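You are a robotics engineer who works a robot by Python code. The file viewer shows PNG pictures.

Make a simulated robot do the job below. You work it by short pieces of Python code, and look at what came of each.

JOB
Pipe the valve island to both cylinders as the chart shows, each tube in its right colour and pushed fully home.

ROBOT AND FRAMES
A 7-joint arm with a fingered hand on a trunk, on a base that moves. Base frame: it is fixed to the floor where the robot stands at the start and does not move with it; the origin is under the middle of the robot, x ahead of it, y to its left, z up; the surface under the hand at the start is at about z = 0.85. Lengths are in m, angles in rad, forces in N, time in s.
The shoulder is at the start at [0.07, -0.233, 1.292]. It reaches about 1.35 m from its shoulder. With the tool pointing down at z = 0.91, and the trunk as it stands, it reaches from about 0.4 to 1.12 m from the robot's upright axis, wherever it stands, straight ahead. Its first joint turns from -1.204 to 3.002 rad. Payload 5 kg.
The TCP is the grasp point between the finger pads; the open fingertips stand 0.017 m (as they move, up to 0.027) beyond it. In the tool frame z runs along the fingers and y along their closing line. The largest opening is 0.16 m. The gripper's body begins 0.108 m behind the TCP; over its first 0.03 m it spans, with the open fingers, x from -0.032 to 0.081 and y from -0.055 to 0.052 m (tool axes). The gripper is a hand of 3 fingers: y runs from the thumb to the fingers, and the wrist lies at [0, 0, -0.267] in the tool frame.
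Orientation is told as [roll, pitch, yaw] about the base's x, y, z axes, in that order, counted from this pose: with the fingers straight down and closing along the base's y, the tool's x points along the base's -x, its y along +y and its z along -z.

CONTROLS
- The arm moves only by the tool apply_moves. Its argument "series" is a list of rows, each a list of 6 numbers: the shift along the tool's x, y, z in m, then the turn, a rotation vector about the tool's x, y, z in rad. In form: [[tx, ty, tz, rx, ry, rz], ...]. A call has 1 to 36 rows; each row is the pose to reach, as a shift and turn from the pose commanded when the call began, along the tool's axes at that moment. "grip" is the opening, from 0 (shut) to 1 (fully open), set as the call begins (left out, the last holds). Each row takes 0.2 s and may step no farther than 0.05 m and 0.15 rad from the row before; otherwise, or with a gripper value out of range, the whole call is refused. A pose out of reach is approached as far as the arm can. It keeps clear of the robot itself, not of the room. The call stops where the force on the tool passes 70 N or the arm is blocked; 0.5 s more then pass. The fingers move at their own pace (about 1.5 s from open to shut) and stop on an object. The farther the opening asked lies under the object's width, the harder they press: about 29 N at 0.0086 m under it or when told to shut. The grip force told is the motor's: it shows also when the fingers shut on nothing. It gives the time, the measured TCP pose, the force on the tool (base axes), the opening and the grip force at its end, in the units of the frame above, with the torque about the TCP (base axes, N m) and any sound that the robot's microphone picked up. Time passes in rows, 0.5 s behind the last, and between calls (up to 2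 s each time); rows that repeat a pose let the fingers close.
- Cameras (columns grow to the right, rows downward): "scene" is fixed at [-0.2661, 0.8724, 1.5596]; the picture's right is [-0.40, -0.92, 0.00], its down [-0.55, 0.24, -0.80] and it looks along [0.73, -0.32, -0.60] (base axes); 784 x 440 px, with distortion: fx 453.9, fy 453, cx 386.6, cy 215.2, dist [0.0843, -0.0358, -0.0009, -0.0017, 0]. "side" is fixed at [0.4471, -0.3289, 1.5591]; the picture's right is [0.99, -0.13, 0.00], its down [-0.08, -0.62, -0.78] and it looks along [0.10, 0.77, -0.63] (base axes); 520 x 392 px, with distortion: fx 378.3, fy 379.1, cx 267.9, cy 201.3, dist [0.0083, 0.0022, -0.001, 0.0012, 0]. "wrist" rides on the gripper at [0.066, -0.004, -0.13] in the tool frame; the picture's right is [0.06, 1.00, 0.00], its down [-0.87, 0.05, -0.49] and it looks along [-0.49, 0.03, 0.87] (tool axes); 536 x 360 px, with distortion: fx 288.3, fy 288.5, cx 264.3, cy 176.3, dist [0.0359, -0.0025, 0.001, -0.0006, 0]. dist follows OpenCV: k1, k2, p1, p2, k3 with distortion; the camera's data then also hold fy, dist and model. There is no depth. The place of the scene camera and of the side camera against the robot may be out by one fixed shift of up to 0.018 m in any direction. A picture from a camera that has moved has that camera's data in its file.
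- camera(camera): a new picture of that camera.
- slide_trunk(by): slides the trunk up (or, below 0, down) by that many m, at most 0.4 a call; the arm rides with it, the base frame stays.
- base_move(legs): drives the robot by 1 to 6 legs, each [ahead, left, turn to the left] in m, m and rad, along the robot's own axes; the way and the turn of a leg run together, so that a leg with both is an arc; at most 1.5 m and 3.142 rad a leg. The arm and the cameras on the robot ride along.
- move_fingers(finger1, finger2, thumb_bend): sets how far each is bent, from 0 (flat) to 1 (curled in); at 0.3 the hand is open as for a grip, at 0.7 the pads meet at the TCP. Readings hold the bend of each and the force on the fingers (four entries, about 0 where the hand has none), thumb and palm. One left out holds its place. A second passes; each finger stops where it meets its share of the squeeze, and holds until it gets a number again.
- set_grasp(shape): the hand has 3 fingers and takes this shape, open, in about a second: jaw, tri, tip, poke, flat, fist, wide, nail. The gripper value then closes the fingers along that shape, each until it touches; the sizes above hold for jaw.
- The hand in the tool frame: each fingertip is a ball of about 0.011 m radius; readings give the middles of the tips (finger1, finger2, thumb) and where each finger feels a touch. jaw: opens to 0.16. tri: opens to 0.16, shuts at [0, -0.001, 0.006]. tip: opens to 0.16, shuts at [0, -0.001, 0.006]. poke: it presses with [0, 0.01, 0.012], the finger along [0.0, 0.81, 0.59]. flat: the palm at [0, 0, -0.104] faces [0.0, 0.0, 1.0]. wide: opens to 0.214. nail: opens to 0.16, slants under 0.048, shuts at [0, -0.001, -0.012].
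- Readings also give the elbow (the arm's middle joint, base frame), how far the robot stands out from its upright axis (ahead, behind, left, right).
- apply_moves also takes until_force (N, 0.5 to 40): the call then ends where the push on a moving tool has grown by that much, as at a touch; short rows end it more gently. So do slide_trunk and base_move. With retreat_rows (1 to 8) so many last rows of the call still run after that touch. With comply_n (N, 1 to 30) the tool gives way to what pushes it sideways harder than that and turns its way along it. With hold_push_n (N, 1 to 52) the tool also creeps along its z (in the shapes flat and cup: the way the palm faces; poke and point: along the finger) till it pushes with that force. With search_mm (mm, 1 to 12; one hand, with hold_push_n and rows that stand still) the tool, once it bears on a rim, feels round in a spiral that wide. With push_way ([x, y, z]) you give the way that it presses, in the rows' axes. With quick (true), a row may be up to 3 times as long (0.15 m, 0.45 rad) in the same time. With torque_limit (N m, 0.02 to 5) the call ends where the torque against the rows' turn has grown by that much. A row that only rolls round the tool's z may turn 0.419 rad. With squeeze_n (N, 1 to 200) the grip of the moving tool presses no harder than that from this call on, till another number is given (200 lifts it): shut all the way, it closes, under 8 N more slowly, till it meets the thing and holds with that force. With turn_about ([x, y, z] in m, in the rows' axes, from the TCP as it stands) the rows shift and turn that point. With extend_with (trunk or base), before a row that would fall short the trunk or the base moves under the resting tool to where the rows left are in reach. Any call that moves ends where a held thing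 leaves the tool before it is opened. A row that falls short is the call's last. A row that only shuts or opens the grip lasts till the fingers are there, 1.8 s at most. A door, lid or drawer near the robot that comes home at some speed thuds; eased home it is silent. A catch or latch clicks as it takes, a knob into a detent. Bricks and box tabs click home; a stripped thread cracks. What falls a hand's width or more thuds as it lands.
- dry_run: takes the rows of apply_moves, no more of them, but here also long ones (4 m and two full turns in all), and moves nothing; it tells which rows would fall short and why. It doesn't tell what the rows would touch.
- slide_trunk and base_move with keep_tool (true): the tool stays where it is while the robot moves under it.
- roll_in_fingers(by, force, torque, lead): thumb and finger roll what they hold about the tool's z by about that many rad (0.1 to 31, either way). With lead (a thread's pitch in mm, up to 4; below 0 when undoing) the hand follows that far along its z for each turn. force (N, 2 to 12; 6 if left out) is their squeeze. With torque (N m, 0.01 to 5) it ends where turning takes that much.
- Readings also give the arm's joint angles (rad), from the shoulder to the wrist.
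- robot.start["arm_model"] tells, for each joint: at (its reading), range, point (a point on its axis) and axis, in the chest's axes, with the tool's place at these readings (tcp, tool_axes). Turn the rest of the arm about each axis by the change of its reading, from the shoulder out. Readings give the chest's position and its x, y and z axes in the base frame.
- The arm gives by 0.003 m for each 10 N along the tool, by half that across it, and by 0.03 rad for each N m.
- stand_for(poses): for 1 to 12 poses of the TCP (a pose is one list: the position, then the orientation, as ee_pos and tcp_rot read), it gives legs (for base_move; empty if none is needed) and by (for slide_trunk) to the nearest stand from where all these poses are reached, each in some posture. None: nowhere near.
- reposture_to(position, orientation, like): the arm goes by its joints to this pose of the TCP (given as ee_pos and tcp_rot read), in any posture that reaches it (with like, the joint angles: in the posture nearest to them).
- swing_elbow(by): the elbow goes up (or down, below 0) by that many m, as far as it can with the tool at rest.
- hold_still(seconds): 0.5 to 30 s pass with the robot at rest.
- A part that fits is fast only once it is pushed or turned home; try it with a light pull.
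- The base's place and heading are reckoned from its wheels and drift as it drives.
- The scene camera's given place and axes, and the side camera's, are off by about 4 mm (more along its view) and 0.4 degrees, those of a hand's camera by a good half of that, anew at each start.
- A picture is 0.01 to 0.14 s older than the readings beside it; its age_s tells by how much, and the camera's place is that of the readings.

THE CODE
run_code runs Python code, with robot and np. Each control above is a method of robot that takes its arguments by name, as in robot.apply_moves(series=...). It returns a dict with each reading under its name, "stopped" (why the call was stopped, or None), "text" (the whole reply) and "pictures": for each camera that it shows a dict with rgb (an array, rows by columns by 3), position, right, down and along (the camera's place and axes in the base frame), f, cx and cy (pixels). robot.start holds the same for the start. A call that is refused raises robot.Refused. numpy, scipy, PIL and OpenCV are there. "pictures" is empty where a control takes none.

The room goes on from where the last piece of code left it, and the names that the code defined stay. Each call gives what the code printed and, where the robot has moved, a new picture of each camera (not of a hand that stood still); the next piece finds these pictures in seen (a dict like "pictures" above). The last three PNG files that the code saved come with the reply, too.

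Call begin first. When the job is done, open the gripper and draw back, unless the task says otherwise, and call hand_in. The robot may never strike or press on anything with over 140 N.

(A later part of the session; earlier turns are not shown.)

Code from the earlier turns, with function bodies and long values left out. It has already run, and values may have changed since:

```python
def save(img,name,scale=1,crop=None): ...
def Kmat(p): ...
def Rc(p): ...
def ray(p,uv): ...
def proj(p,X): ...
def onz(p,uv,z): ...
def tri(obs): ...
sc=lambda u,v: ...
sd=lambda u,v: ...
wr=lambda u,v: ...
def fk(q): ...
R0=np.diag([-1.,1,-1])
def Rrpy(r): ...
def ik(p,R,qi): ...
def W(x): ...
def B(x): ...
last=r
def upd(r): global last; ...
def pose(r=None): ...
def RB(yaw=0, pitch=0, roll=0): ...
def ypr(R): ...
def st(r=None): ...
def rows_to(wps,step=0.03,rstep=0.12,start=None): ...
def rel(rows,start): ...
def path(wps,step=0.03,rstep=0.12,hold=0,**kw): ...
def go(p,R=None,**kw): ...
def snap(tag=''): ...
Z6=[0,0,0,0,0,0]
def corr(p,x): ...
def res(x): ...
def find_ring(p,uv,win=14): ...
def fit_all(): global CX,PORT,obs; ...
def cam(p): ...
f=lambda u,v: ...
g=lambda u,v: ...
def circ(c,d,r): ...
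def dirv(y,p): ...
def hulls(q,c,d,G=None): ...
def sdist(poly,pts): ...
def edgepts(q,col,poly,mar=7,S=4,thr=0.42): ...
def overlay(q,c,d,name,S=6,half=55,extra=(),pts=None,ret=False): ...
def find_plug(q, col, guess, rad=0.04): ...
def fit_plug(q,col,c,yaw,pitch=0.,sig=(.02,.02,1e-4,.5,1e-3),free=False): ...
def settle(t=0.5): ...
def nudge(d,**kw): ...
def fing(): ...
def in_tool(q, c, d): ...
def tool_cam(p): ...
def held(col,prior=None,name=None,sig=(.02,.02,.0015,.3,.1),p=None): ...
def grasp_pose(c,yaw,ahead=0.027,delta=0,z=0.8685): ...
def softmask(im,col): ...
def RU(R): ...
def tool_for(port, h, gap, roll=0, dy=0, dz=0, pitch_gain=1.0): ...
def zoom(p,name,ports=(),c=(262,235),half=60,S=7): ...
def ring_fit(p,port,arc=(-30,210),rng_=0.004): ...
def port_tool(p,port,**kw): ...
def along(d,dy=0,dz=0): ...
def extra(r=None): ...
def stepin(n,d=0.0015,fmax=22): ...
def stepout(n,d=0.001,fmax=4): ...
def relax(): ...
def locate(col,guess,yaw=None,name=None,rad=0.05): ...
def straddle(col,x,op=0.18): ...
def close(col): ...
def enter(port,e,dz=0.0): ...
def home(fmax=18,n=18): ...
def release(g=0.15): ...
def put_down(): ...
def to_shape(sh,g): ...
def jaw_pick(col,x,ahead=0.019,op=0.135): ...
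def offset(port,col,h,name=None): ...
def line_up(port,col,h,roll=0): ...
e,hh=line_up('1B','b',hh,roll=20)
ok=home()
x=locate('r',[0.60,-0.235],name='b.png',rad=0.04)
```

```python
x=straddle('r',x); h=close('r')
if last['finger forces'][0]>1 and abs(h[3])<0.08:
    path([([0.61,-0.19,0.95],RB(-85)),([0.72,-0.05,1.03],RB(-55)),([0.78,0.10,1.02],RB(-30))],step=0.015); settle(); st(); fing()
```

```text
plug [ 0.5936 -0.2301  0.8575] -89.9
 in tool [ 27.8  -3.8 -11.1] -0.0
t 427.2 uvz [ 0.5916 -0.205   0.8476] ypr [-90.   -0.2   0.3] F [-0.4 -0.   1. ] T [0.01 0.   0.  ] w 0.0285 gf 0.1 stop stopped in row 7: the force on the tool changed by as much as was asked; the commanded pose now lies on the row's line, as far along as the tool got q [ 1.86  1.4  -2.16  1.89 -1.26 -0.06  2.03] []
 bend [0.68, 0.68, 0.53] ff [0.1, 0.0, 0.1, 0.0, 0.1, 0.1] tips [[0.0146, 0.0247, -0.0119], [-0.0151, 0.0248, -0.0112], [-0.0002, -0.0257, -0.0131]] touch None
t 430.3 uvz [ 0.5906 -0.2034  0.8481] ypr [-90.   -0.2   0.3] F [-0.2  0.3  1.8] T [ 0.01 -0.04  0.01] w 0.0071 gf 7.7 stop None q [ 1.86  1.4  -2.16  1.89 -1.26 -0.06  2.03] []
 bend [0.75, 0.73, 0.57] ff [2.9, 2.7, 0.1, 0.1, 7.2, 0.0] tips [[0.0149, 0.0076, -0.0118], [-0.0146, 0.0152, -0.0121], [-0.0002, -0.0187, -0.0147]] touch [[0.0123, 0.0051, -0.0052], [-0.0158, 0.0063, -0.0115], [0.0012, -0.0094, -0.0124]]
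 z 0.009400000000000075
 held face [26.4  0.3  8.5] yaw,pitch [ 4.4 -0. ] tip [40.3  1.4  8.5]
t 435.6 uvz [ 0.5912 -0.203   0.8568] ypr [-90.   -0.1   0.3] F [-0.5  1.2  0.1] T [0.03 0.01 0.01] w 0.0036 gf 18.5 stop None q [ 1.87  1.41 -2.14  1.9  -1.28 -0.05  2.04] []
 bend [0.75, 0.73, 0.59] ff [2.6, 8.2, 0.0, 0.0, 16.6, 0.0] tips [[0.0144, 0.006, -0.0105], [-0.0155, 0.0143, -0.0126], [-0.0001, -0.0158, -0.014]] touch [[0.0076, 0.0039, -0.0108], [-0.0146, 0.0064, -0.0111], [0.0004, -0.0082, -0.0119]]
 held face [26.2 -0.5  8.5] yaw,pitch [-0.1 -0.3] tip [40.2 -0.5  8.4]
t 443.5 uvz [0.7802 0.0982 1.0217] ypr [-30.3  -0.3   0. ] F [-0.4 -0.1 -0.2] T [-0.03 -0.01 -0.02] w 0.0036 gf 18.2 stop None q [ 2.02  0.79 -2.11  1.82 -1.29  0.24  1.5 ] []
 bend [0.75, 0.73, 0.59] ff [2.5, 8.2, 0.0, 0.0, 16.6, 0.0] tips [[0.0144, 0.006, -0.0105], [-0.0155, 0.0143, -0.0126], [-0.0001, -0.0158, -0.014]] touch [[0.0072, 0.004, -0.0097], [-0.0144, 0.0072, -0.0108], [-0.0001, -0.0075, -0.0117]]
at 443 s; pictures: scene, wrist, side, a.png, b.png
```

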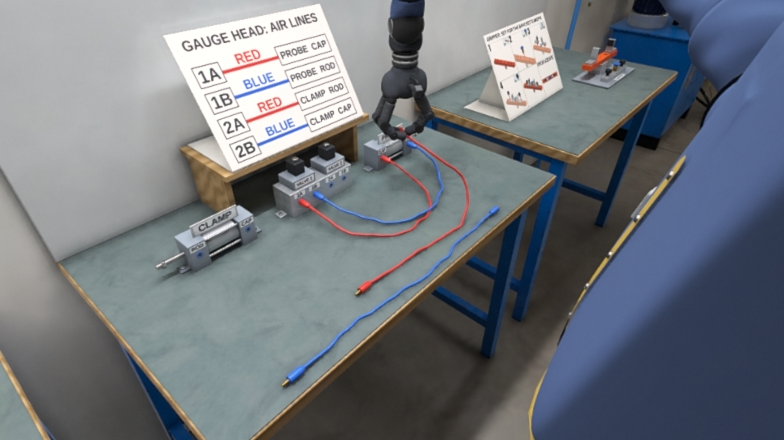

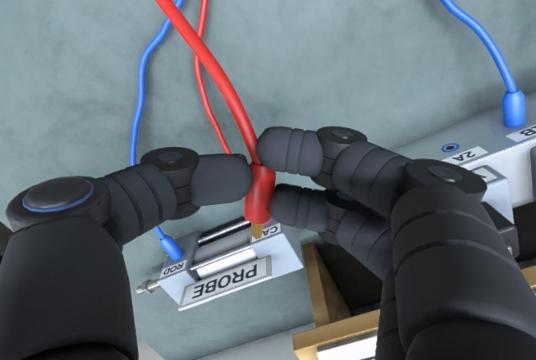

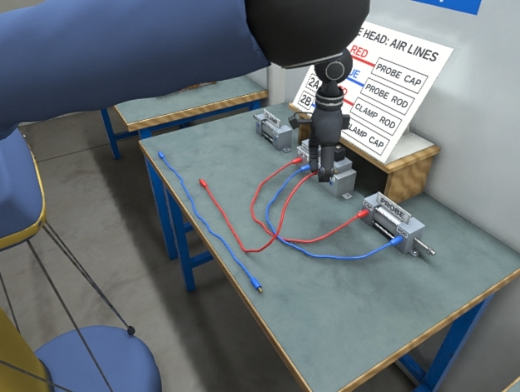

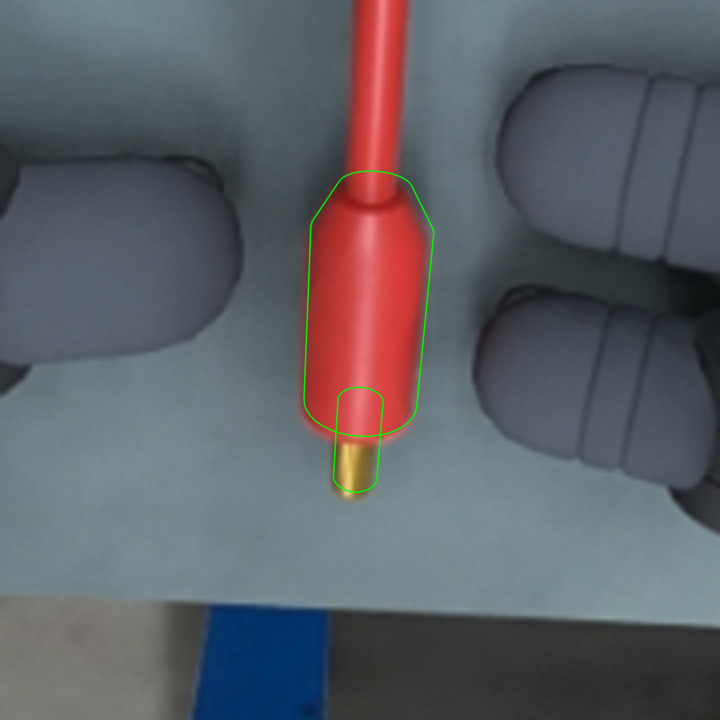

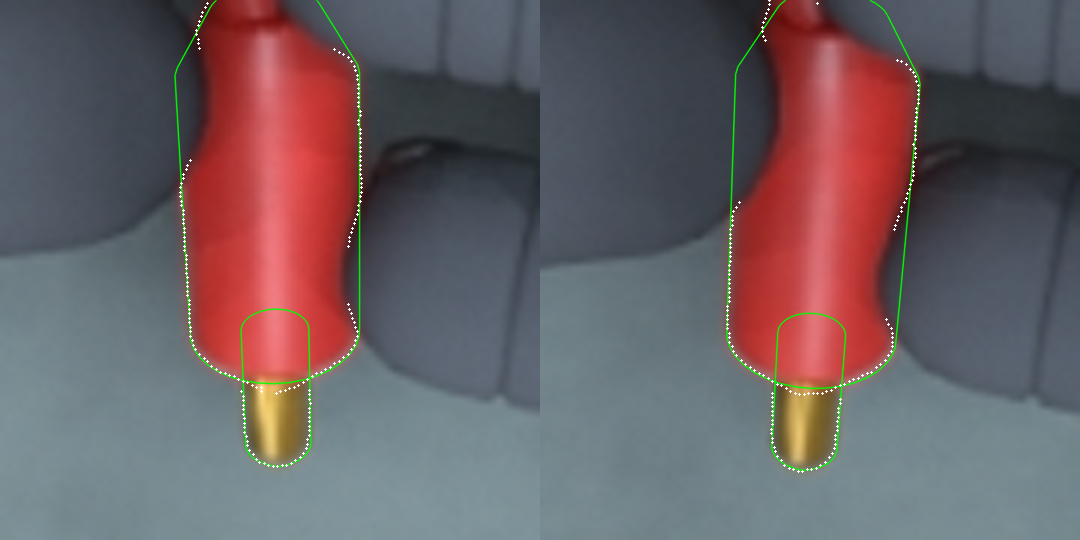

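```python
path([([0.81,0.22,1.02],RB(-35)),([0.81,0.34,1.0],RB(-35))],step=0.015); settle(); st()
save(robot.camera(camera='scene')['pictures']['scene']['rgb'],'c.png',2,(130,100,560,420))
hh=h.copy(); hh[4]=0; hh,_=held('r',prior=hh,sig=(.02,.02,1e-4,.3,.001))
p,R=tool_for('2A',hh,0.05,roll=18); print(p,ypr(R))
path([(p+[0.0,0.02,0.06],RB(-10,0,10)),(p+[0,0,0.03],R),(p,R)],step=0.012); settle(); st(); fing()
e,hh=line_up('2A','r',hh,roll=18)
```

```text
t 448.0 uvz [0.8097 0.3414 0.9994] ypr [-34.6  -0.1   0.2] F [-0.6  1.5 -0.4] T [-0.02 -0.    0.  ] w 0.0036 gf 18.0 stop None q [ 1.9   0.43 -2.    1.72 -1.24  0.25  1.87] []
 held face [26.4 -0.6  8.5] yaw,pitch [-0.3 -0. ] tip [40.4 -0.7  8.5]
[0.8164 0.2461 0.8824] [-0.1551  0.0904 17.9998]
t 453.2 uvz [0.8165 0.2443 0.8832] ypr [-0.4 -0.  17.8] F [ 0.6  0.6 -1.2] T [ 0.01 -0.    0.01] w 0.0036 gf 17.8 stop None q [ 1.77  0.7  -2.1   1.72 -0.89  0.25  1.05] []
 bend [0.75, 0.73, 0.59] ff [2.3, 8.0, 0.0, 0.0, 16.5, 0.0] tips [[0.0144, 0.006, -0.0105], [-0.0155, 0.0143, -0.0126], [-0.0001, -0.0158, -0.014]] touch [[0.0069, 0.0039, -0.0096], [-0.0152, 0.0062, -0.0105], [-0.0001, -0.0066, -0.0122]]
 held face [25.8 -0.7  8.5] yaw,pitch [-0.2  0. ] tip [39.8 -0.8  8.5]
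t 455.6 uvz [0.849  0.247  0.8833] ypr [-0.4 -0.  17.8] F [-0.2  0.2 -0.3] T [ 0.    0.   -0.01] w 0.0036 gf 18.0 stop None q [ 1.76  0.66 -2.09  1.63 -0.9   0.29  1.01] []
 port - tip (mm) [17.9 -0.5 -0.1] ring [253.7 258.7] 68
t 457.1 uvz [0.858  0.2471 0.8826] ypr [-0.4 -0.  17.8] F [-0.5  0.6 -0.5] T [0.   0.01 0.  ] w 0.0036 gf 18.4 stop None q [ 1.76  0.65 -2.1   1.61 -0.89  0.3   1.01] []
 bend [0.75, 0.73, 0.59] ff [2.3, 8.0, 0.1, 0.0, 16.5, 0.0] tips [[0.0144, 0.006, -0.0105], [-0.0155, 0.0143, -0.0126], [-0.0001, -0.0158, -0.014]] touch [[0.0066, 0.0041, -0.0095], [-0.0145, 0.0059, -0.0115], [-0.0003, -0.0068, -0.0118]]
 port - tip (mm) [ 7.8 -0.5  0.5] ring [254.7 246.4] 61
at 457 s; pictures: scene, wrist, side, c.png, b.png, a.png
```

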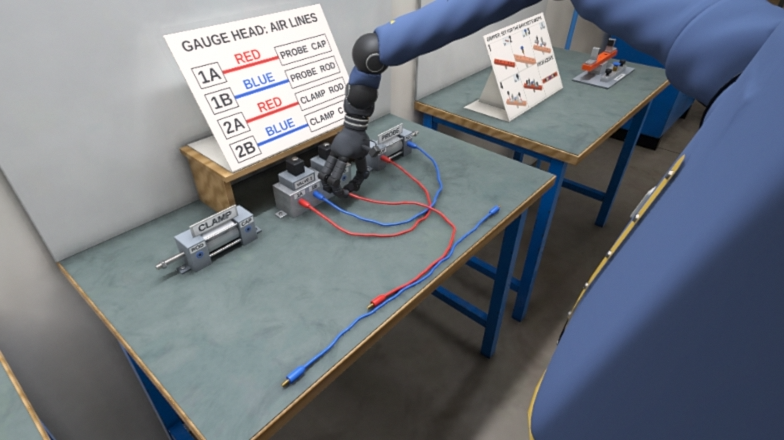

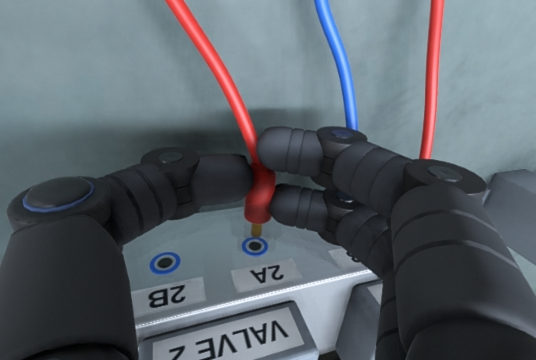

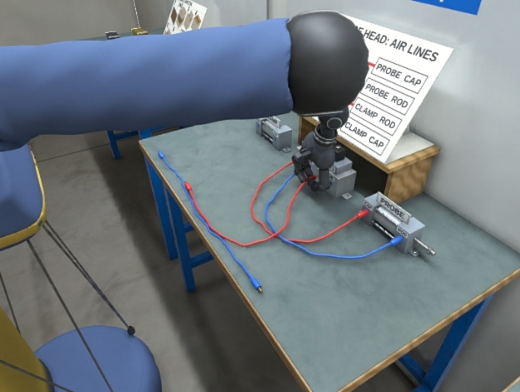

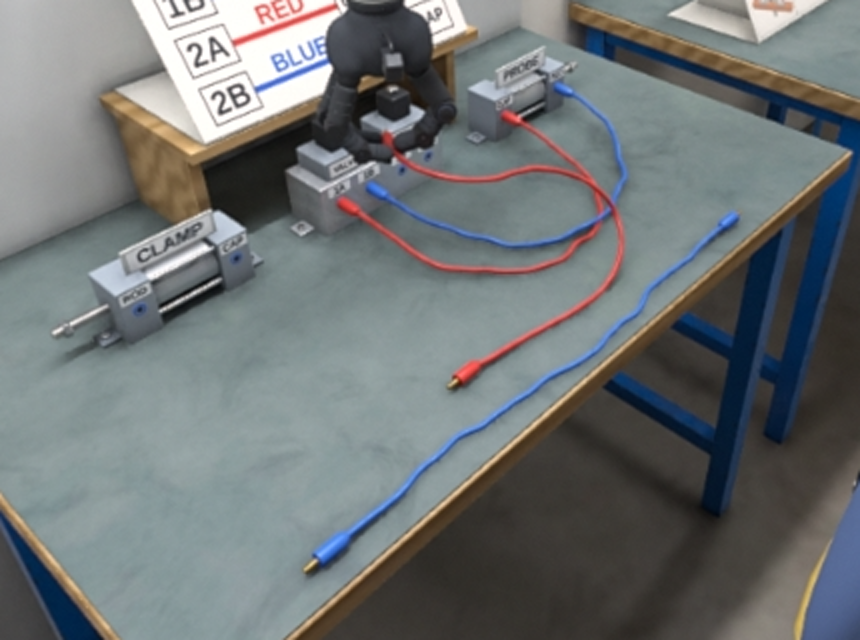

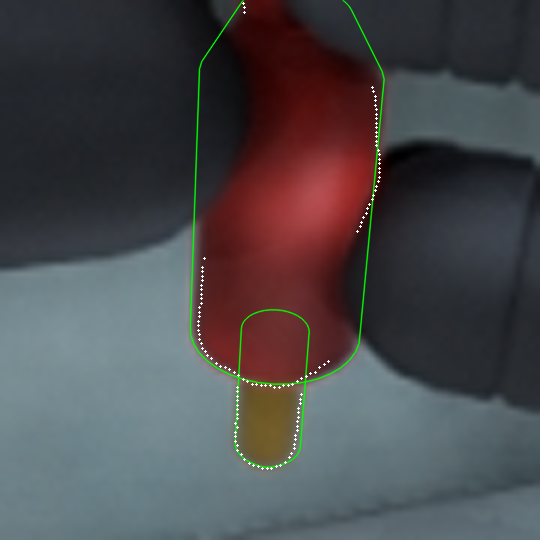

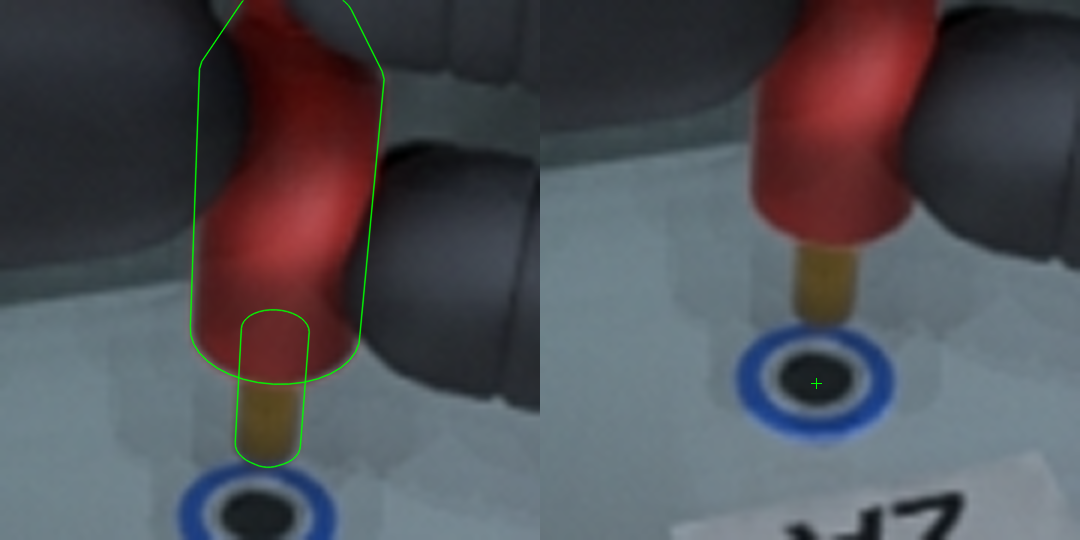

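```python
enter('2A',e,0.0);
```

```text
t 460.4 uvz [0.8702 0.2456 0.8814] ypr [-0.5  0.2 17.7] F [-1.1  0.   0.3] T [-0.01 -0.02  0.01] w 0.0034 gf 18.0 stop None q [ 1.75  0.64 -2.1   1.58 -0.89  0.31  0.99] []
 depth about 4.3 mm
at 460 s; pictures: scene, wrist, side, a.png
```

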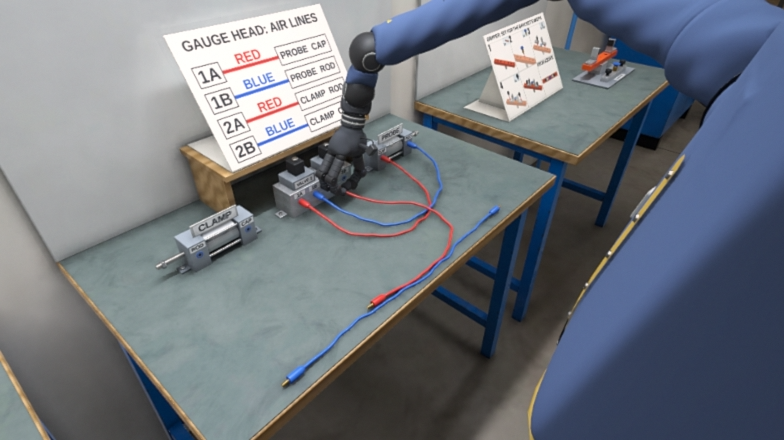

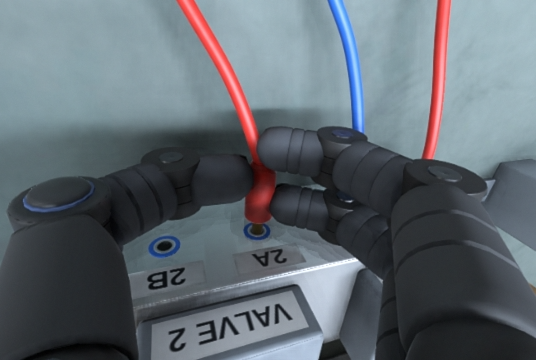

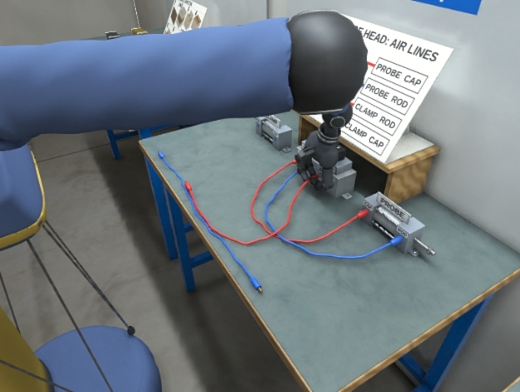

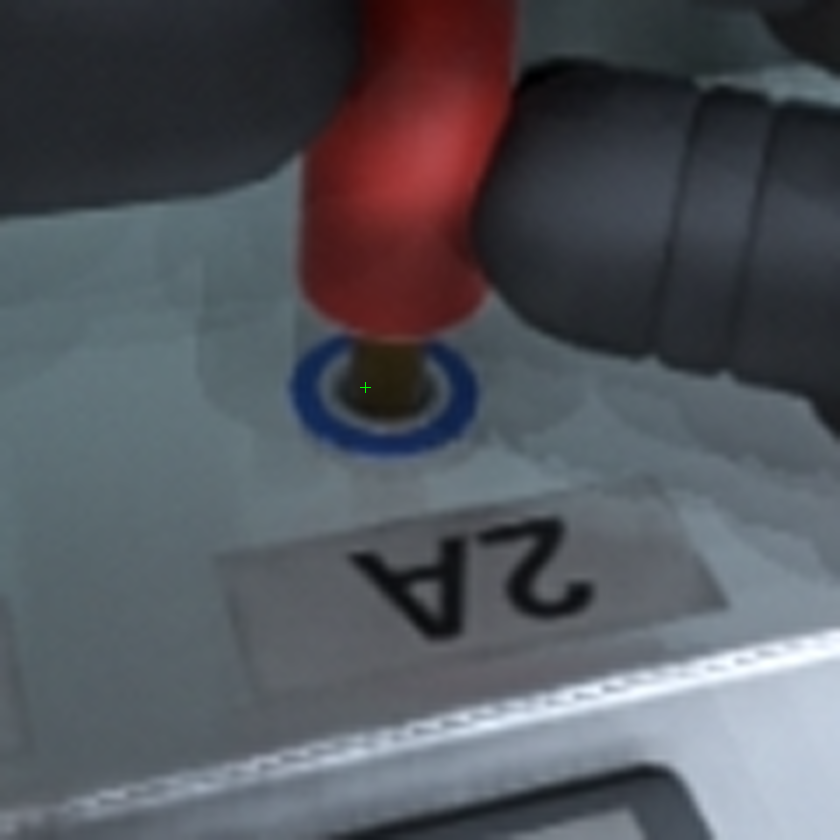

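```python
ok=home(); print(ok)
```

```text
[0.8707 0.2462 0.8823] [-2.8  0.6  0.3] [2.7, 8.0, 0.0, 0.0, 17.7, 0.0] 
[0.8721 0.2459 0.8827] [-4.1  1.   0.5] [3.0, 8.8, 0.1, 0.0, 17.5, 0.0] 
[0.8737 0.2463 0.8814] [-3.1  1.2  0.9] [2.7, 9.5, 0.1, 0.0, 17.6, 0.1] 
[0.8744 0.2456 0.8821] [-4.7  0.1  0.7] [3.0, 8.6, 0.0, 0.0, 17.7, 0.0] 
[0.8761 0.2453 0.8825] [-7.3  0.2  0.4] [3.7, 9.0, 0.1, 0.1, 17.6, 0.0] 
[0.8758 0.2455 0.8818] [-8.7  0.8  1.4] [4.0, 9.2, 0.0, 0.0, 17.6, 0.0] 
[0.8778 0.2466 0.8813] [-11.8   1.    1.1] [4.7, 9.6, 0.1, 0.0, 17.5, 0.0] 
[0.8809 0.2459 0.882 ] [-10.3   0.6   1.3] [3.9, 10.3, 0.1, 0.0, 17.9, 0.0] snap
[0.8814 0.246  0.8819] [-11.7   0.    0.9] [3.8, 11.6, 0.0, 0.1, 18.2, 0.0] 
[0.8809 0.2453 0.8812] [-15.   -0.6   2.1] [3.8, 14.8, 0.0, 0.0, 18.5, 0.0] 
[0.8811 0.2455 0.8814] [-18.7  -1.6   1.3] [4.5, 15.9, 0.0, 0.0, 19.4, 0.0] 
[0.8809 0.2452 0.8813] [-11.5   1.    1.8] 
[0.8806 0.2454 0.8814] [-5.2  0.2  0.5] 
[0.8805 0.2453 0.8815] [-2.1  0.8 -0.1] 
[0.8805 0.2453 0.8816] [-2.2  0.3 -1.1] 
[0.8801 0.2462 0.882 ] [ 1.9  0.5 -1.5] 
[0.88   0.2466 0.8822] [ 5.4  0.  -1.2] 
True
at 474 s; pictures: scene, wrist, side, a.png
```

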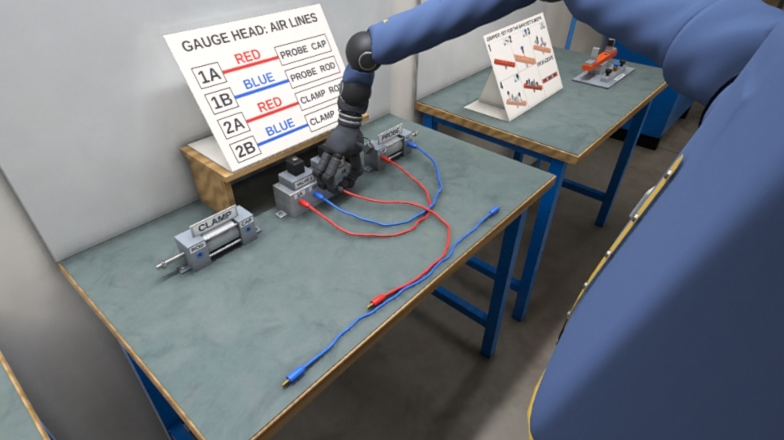

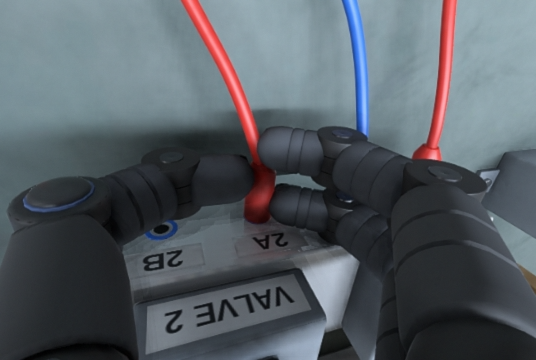

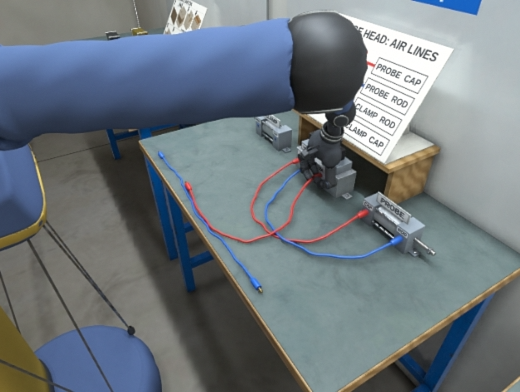

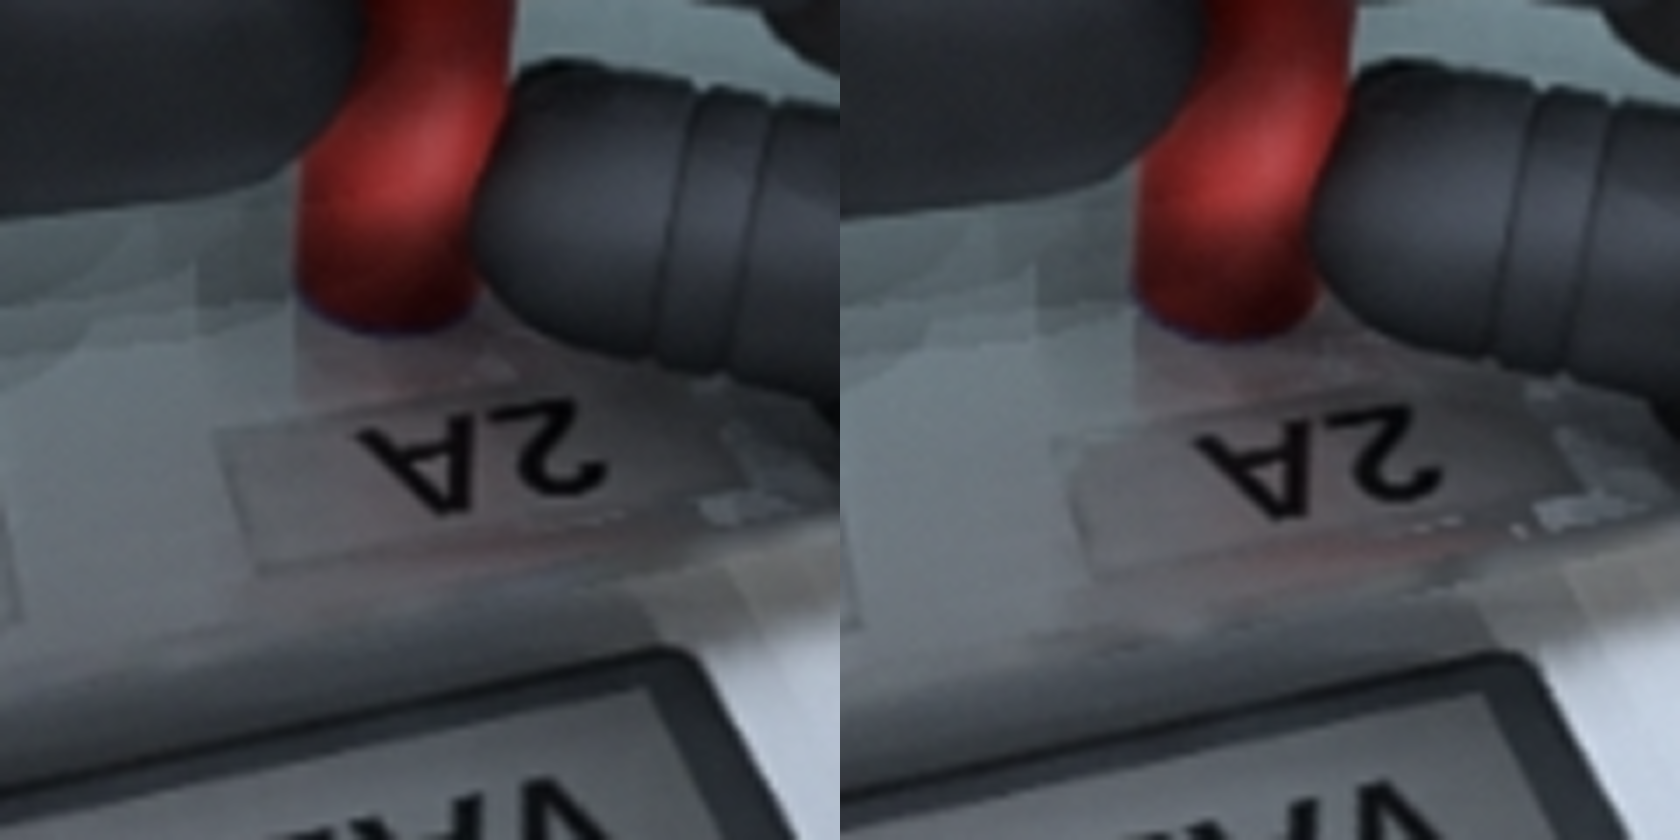

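```python
release()
path([([0.72,0.33,0.99],RB(45)),([0.56,0.43,0.93],RB(88))],grip=0.16); settle(); st()
x=locate('r',[0.555,0.46],name='b.png',rad=0.04)
```

```text
t 477.4 uvz [0.8802 0.2464 0.8815] ypr [-0.2  0.3 18. ] F [-2.7  0.3  0.4] T [-0.   -0.13  0.11] w 0.0254 gf 0.0 stop None q [ 1.74  0.63 -2.09  1.54 -0.9   0.33  0.97] []
   {'mean force': [-1.82, -1.31, 0.09]}
t 479.9 uvz [0.8673 0.2353 0.9134] ypr [-0.4  0.2 17.9] F [-0.2  0.2  1.4] T [-0.03 -0.03  0.  ] w 0.0247 gf 0.0 stop None q [ 1.8   0.66 -2.09  1.6  -0.92  0.34  0.99] []
t 485.4 uvz [0.5613 0.4308 0.9312] ypr [88.   0.2 -0.3] F [-0.1  0.6  0.2] T [-0.   -0.03  0.01] w 0.0256 gf 0.1 stop None q [ 1.96  0.27 -2.12  2.22 -1.01  0.04  0.33] []
 plug [0.5541 0.457  0.8575] 85.1
at 485 s; pictures: scene, wrist, side, a.png, b.png
```

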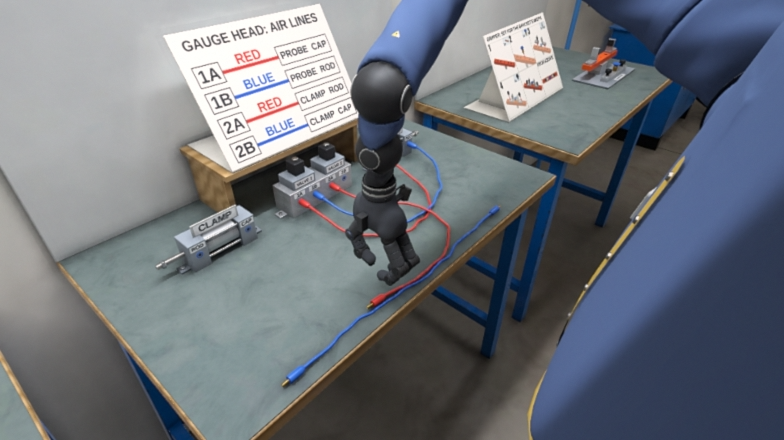

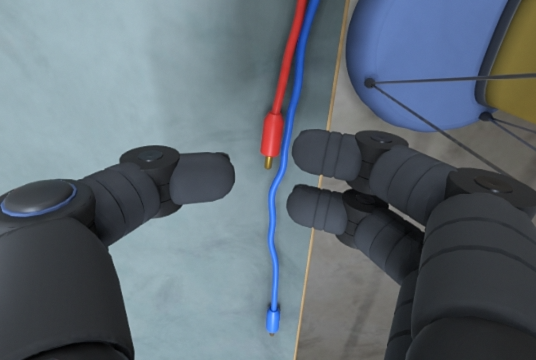

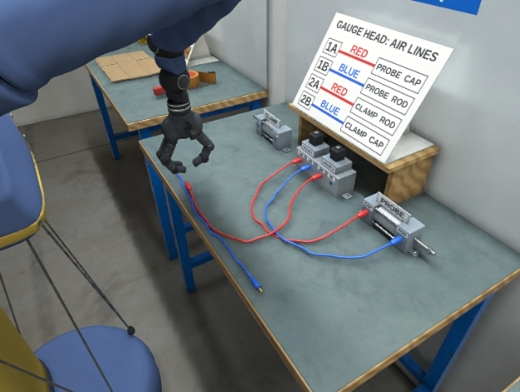

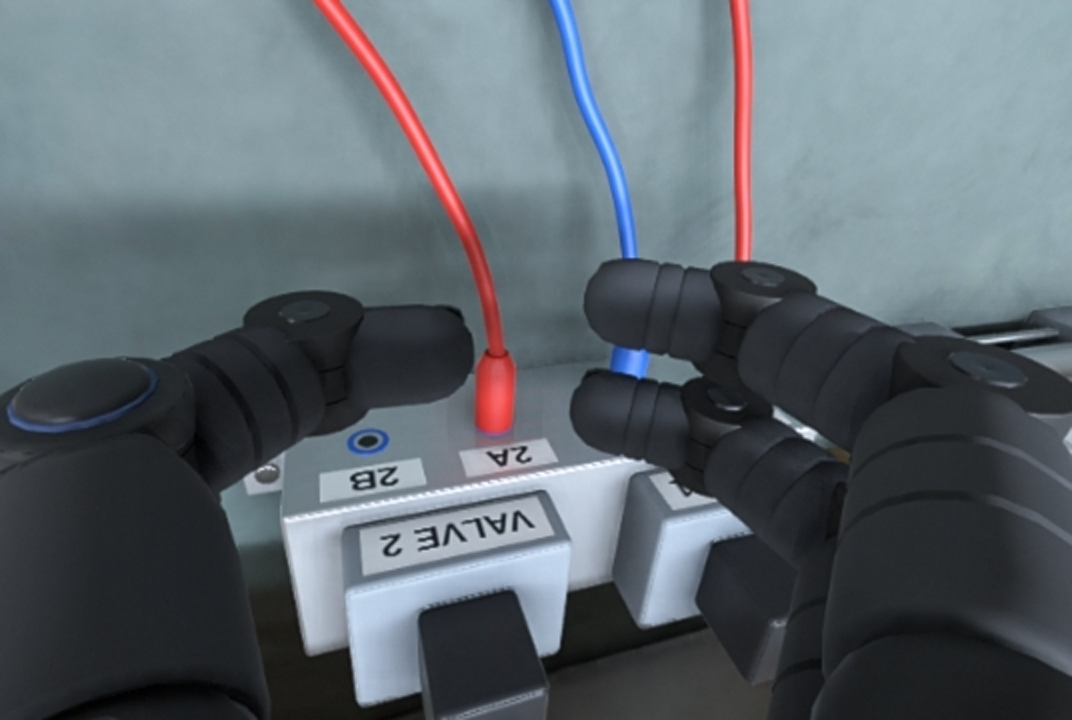

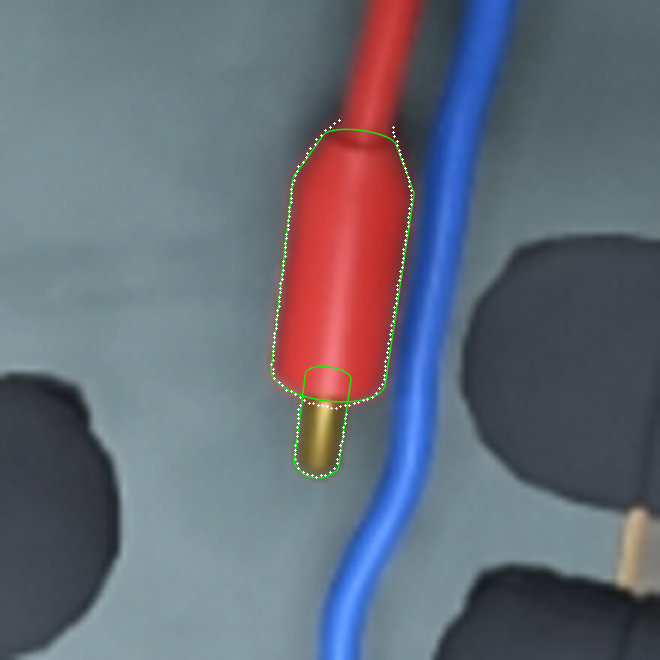

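```python
p,R=grasp_pose(x[:3],x[3],0.020,z=0.875)
go(p,R,grip=0.16,step=0.015); settle(); st()
q=cam(snap()); x,e=fit_plug(q,'r',x[:3],x[3]); c,d=in_tool(q,x[:3],dirv(*x[3:])); c=R0@c; d=R0@d; print(c,d)
zz=0.5*(pose()[0][2]+0.8575-c[2])
nudge(RU(pose()[1])@[c[0]-0.020,c[1]-0.015*d[1]+0.0007,0]+[0,0,0.855-zz],step=0.003,until_force=3); settle(); st(); fing()
i0=snap()['rgb']
upd(robot.apply_moves(series=[Z6]*8,grip=0.0,squeeze_n=6)); settle(); st(); fing()
i1=snap()['rgb']
nudge([0.015,0.004,0.004],step=0.003); settle(); st(); fing(); i2=snap()['rgb']
save(np.hstack([i[60:280,180:350] for i in (i0,i1,i2)]),'a.png',3)
```

```text
t 487.1 uvz [0.55   0.437  0.8759] ypr [85.1 -0.2  0.5] F [0.6 0.2 0. ] T [-0.05  0.    0.  ] w 0.0256 gf 0.1 stop None q [ 1.88  0.23 -2.15  2.2  -0.99 -0.03  0.38] []
[ 0.0222 -0.003  -0.019 ] [ 1.     -0.0009  0.0038]
t 489.6 uvz [0.5544 0.439  0.8536] ypr [85.1 -0.2  0.5] F [-0.2  0.1 -0.4] T [-0.04 -0.02 -0.02] w 0.0256 gf 0.2 stop None q [ 1.84  0.22 -2.18  2.17 -0.98 -0.06  0.36] []
 bend [0.69, 0.69, 0.54] ff [0.1, 0.1, 0.0, 0.0, 0.0, 0.0] tips [[0.0155, 0.0228, -0.0127], [-0.0152, 0.0243, -0.0124], [-0.0003, -0.0243, -0.0132]] touch None
t 493.4 uvz [0.5545 0.4393 0.8538] ypr [85.1 -0.2  0.5] F [-0.4 -0.4  2.8] T [-0.02  0.02 -0.03] w 0.0029 gf 6.4 stop None q [ 1.85  0.22 -2.18  2.17 -0.98 -0.06  0.36] []
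 bend [0.74, 0.75, 0.57] ff [3.6, 3.8, 0.0, 0.0, 10.0, 0.0] tips [[0.0149, 0.0101, -0.011], [-0.0145, 0.0089, -0.0107], [0.0001, -0.0188, -0.0132]] touch [[0.0084, 0.0022, -0.0024], [-0.0136, 0.0007, -0.0065], [-0.0031, -0.0116, -0.0057]]
t 495.3 uvz [0.5677 0.4414 0.8582] ypr [85.1 -0.2  0.5] F [-0.8  0.   0.2] T [-0.02 -0.   -0.01] w 0.0022 gf 6.0 stop None q [ 1.85  0.22 -2.17  2.14 -0.98 -0.04  0.34] []
 bend [0.74, 0.75, 0.57] ff [3.8, 3.9, 0.0, 0.0, 9.2, 0.0] tips [[0.0149, 0.0101, -0.011], [-0.0145, 0.0089, -0.0107], [0.0001, -0.0188, -0.0132]] touch [[0.0086, 0.0024, -0.0018], [-0.0128, 0.0002, -0.0065], [-0.0027, -0.0117, -0.0051]]
at 495 s; pictures: scene, wrist, side, a.png
```

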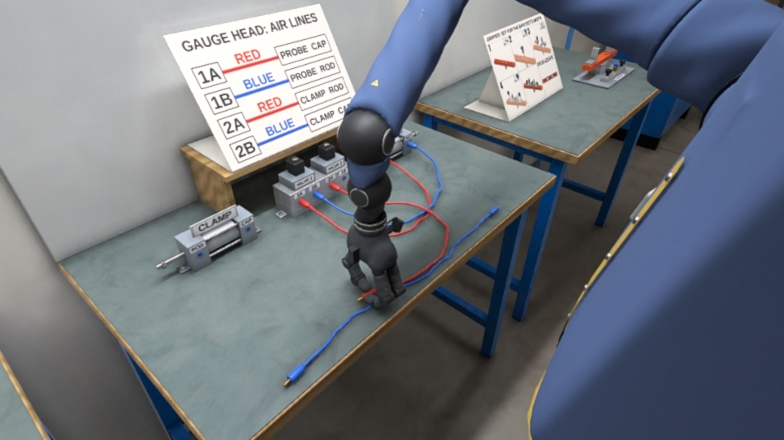

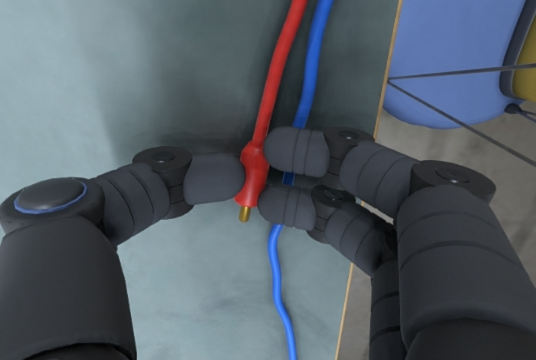

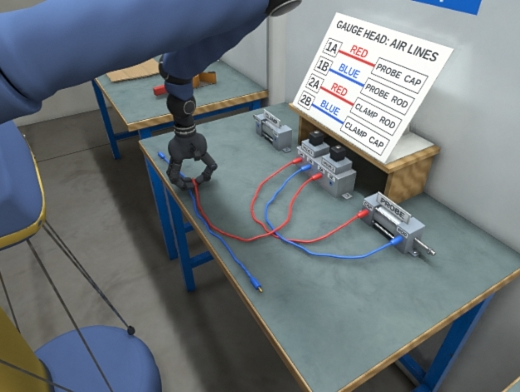

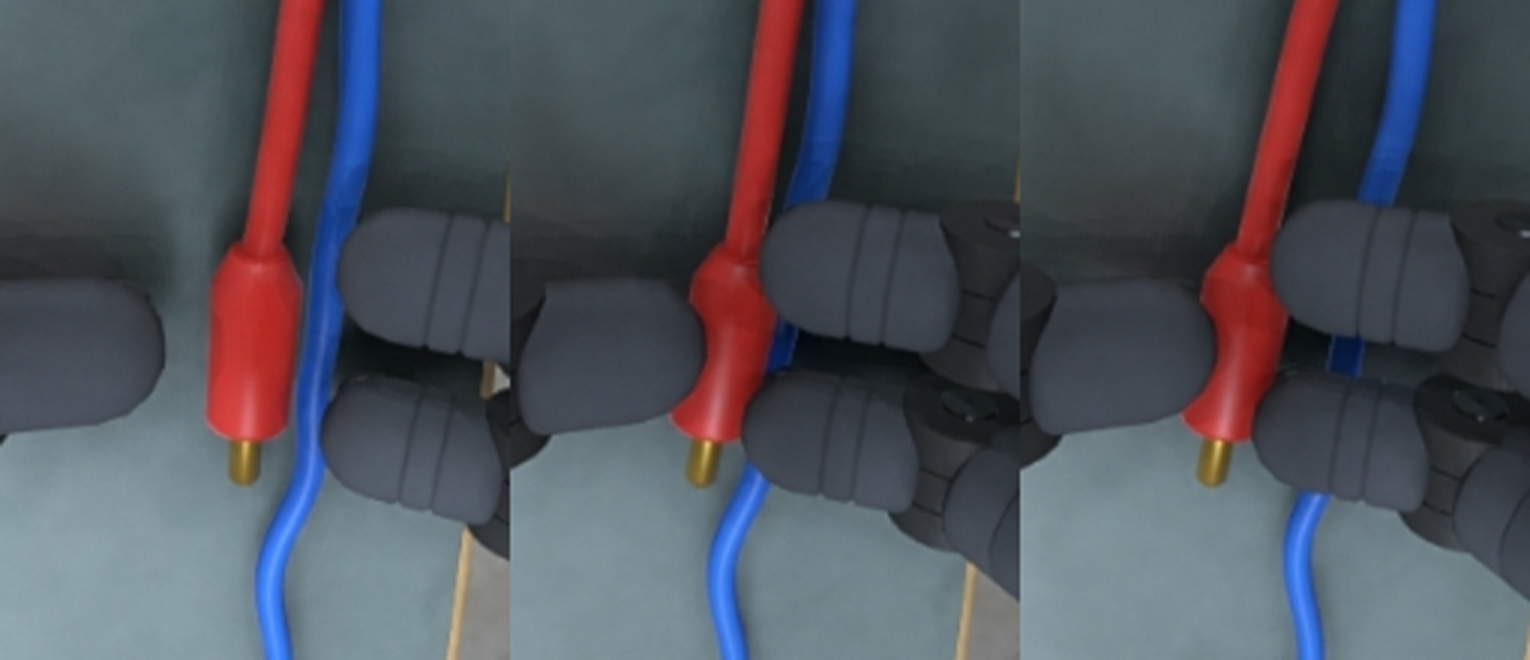

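```python
path([([0.60,0.46,0.875],RB(85)),([0.66,0.58,0.90],RB(88)),([0.69,0.69,0.89],RB(92)),([0.69,0.70,0.862],RB(92))],step=0.012); settle(); st(); fing()
put_down(); nudge([-0.01,0,0.03]); settle()
x=locate('r',[0.68,0.72],name='b.png',rad=0.1)
```

```text
t 502.2 uvz [0.6916 0.7011 0.8612] ypr [91.8  0.1 -0.2] F [ 0.1 -0.6  0. ] T [ 0.    0.01 -0.02] w 0.0022 gf 5.8 stop None q [ 1.8  -0.19 -2.1   1.53 -1.    0.24  0.12] []
 bend [0.74, 0.75, 0.57] ff [4.0, 4.3, 0.1, 0.0, 9.0, 0.0] tips [[0.0149, 0.0101, -0.011], [-0.0145, 0.0089, -0.0107], [0.0001, -0.0188, -0.0132]] touch [[0.0083, 0.0032, -0.0008], [-0.0126, 0.0009, -0.005], [-0.0027, -0.0109, -0.0049]]
t 504.2 uvz [0.6921 0.6997 0.8529] ypr [91.8  0.1 -0.2] F [-0.8 -0.6 -0.9] T [ 0.02  0.01 -0.01] w 0.0022 gf 6.1 stop stopped in row 8: the force on the tool changed by as much as was asked; the commanded pose now lies on the row's line, as far along as the tool got q [ 1.79 -0.19 -2.11  1.52 -1.    0.23  0.12] []
t 507.9 uvz [0.6926 0.7017 0.8928] ypr [91.8  0.1 -0.2] F [-0.1  1.   0.2] T [-0.03  0.03 -0.02] w 0.0286 gf 0.1 stop None q [ 1.83 -0.18 -2.07  1.54 -1.03  0.26  0.12] []
 plug [0.7036 0.72   0.8575] 75.0
at 509 s; pictures: scene, wrist, side, b.png
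```

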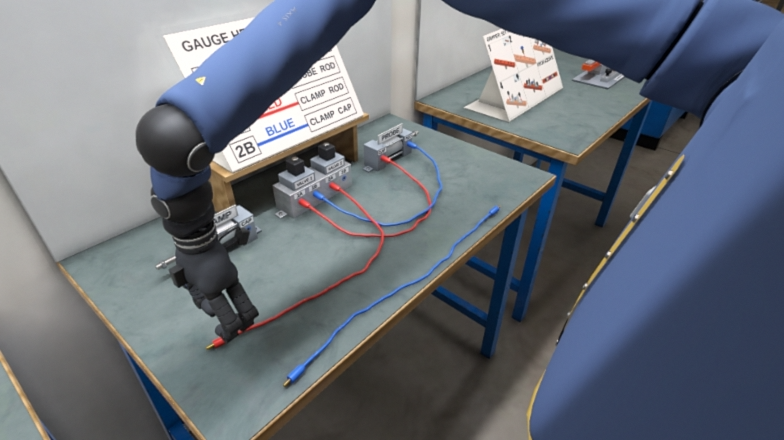

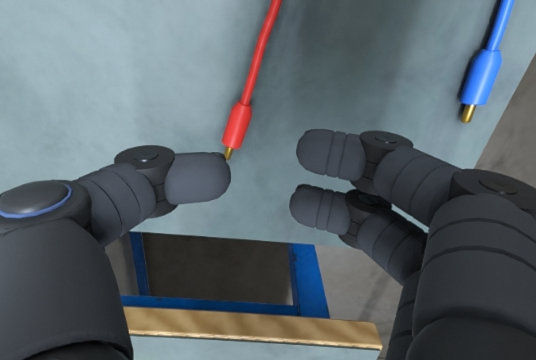

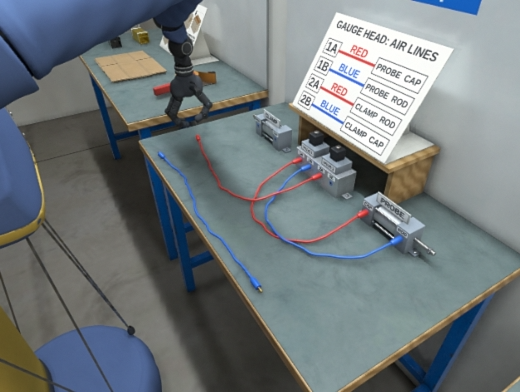

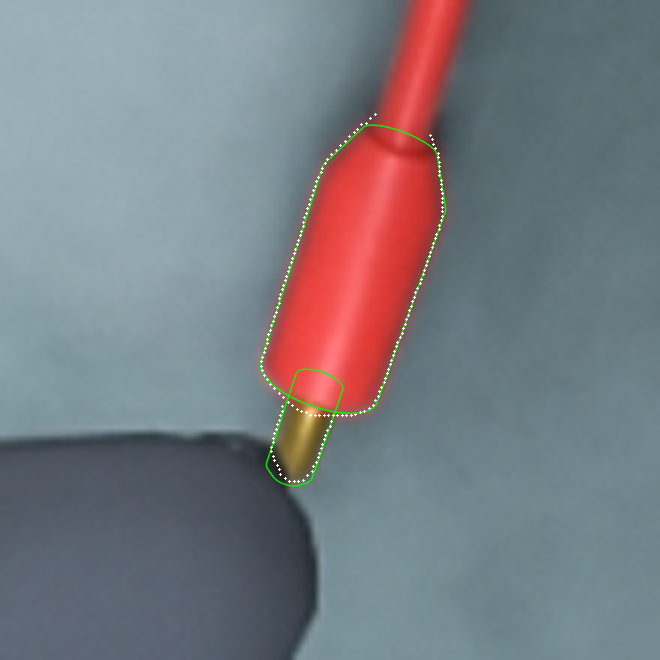

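```python
x=straddle('r',x); h=close('r')
if last['finger forces'][0]>1 and abs(h[3])<0.08:
    hh=h.copy(); hh[4]=0
    p,R=tool_for('CR',hh,0.05)
    path([([0.70,0.69,0.91],RB(70)),([0.76,0.65,0.92],RB(25)),(p+[-0.01,0,0.02],R),(p,R)],step=0.015); settle(); st(); fing()
    e,hh=line_up('CR','r',hh)
```

```text
plug [0.7037 0.7207 0.8575] 75.1
 in tool [ 28.6  -1.6 -12.5] -0.2
t 514.9 uvz [0.6956 0.6952 0.8498] ypr [75.1 -0.2 -0.1] F [0.2 0.4 0.6] T [-0.02 -0.    0.  ] w 0.0286 gf 0.0 stop stopped in row 7: the force on the tool changed by as much as was asked; the commanded pose now lies on the row's line, as far along as the tool got q [ 1.74 -0.17 -2.07  1.5  -1.06  0.2   0.37] []
 bend [0.68, 0.68, 0.53] ff [0.3, 0.4, 0.1, 0.0, 0.0, 0.1] tips [[0.0153, 0.025, -0.0123], [-0.0152, 0.0252, -0.012], [0.0002, -0.0269, -0.0137]] touch [[0.0096, 0.0184, -0.0012], [-0.0206, 0.0182, -0.0007], None]
t 518.5 uvz [0.6943 0.6959 0.8486] ypr [75.1 -0.3 -0.1] F [-1.2 -1.3  2.1] T [ 0.    0.01 -0.03] w 0.0067 gf 8.3 stop None q [ 1.74 -0.17 -2.07  1.5  -1.06  0.2   0.37] []
 bend [0.75, 0.73, 0.57] ff [3.9, 3.0, 0.0, 0.0, 7.6, 0.0] tips [[0.0146, 0.0068, -0.0123], [-0.0148, 0.0147, -0.0118], [-0.0001, -0.0179, -0.0139]] touch [[0.0123, 0.0063, -0.0047], [-0.0149, 0.007, -0.0111], [0.0003, -0.0095, -0.0116]]
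 z 0.008900000000000019
 held face [25.9  0.   8.5] yaw,pitch [ 3.7 -0. ] tip [39.9  0.9  8.5]
t 522.1 uvz [0.6953 0.6957 0.8577] ypr [75.1 -0.2 -0.1] F [-0.  -0.1 -0.9] T [0.02 0.01 0.  ] w 0.0045 gf 17.6 stop None q [ 1.75 -0.17 -2.06  1.51 -1.07  0.21  0.37] []
 bend [0.76, 0.73, 0.58] ff [2.0, 6.8, 0.1, 0.0, 15.5, 0.2] tips [[0.0152, 0.0049, -0.0108], [-0.0148, 0.0147, -0.0118], [-0.0003, -0.0171, -0.0141]] touch [[0.008, 0.0038, -0.0095], [-0.0152, 0.0065, -0.01], [0.0005, -0.0081, -0.0112]]
 held face [26.2 -0.4  8.5] yaw,pitch [ 0.8 -2.6] tip [40.2 -0.2  7.8]
t 526.4 uvz [0.8192 0.6211 0.8811] ypr [-1.2  0.3  0.1] F [0.6 0.2 0. ] T [-0.02 -0.01 -0.01] w 0.0044 gf 17.8 stop None q [ 1.69 -0.04 -1.97  1.32 -1.2   0.2   1.4 ] []
 bend [0.75, 0.73, 0.58] ff [2.0, 6.8, 0.0, 0.0, 15.4, 0.0] tips [[0.015, 0.0071, -0.0107], [-0.0148, 0.0147, -0.0118], [-0.0003, -0.0171, -0.0141]] touch [[0.0065, 0.0042, -0.0101], [-0.0145, 0.0069, -0.0106], [0.0005, -0.0075, -0.0122]]
 held face [25.9 -0.5  8.5] yaw,pitch [ 1.7 -0. ] tip [39.9 -0.1  8.5]
t 528.5 uvz [0.8512 0.6205 0.8823] ypr [-2.2  0.1  0.2] F [-0.1  0.   0.7] T [ 0.02 -0.03  0.01] w 0.0044 gf 17.7 stop None q [ 1.7  -0.07 -2.    1.22 -1.19  0.26  1.35] []
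 port - tip (mm) [18.9  1.6 -0.9] ring [259.6 258.9] 69
t 530.1 uvz [0.8626 0.6215 0.881 ] ypr [-2.2  0.1  0.2] F [0.1 0.  0.6] T [ 0.   -0.02 -0.03] w 0.0044 gf 17.8 stop None q [ 1.69 -0.08 -2.    1.18 -1.2   0.27  1.32] []
 bend [0.75, 0.73, 0.58] ff [1.8, 6.9, 0.0, 0.0, 15.3, 0.0] tips [[0.015, 0.0071, -0.0107], [-0.0148, 0.0147, -0.0118], [-0.0003, -0.0171, -0.0141]] touch [[0.0084, 0.0042, -0.0107], [-0.0154, 0.0073, -0.0101], [-0.0005, -0.008, -0.012]]
 port - tip (mm) [ 7.9 -0.2 -1.1] ring [256.7 244.3] 58
at 530 s; pictures: scene, wrist, side, b.png, a.png
```

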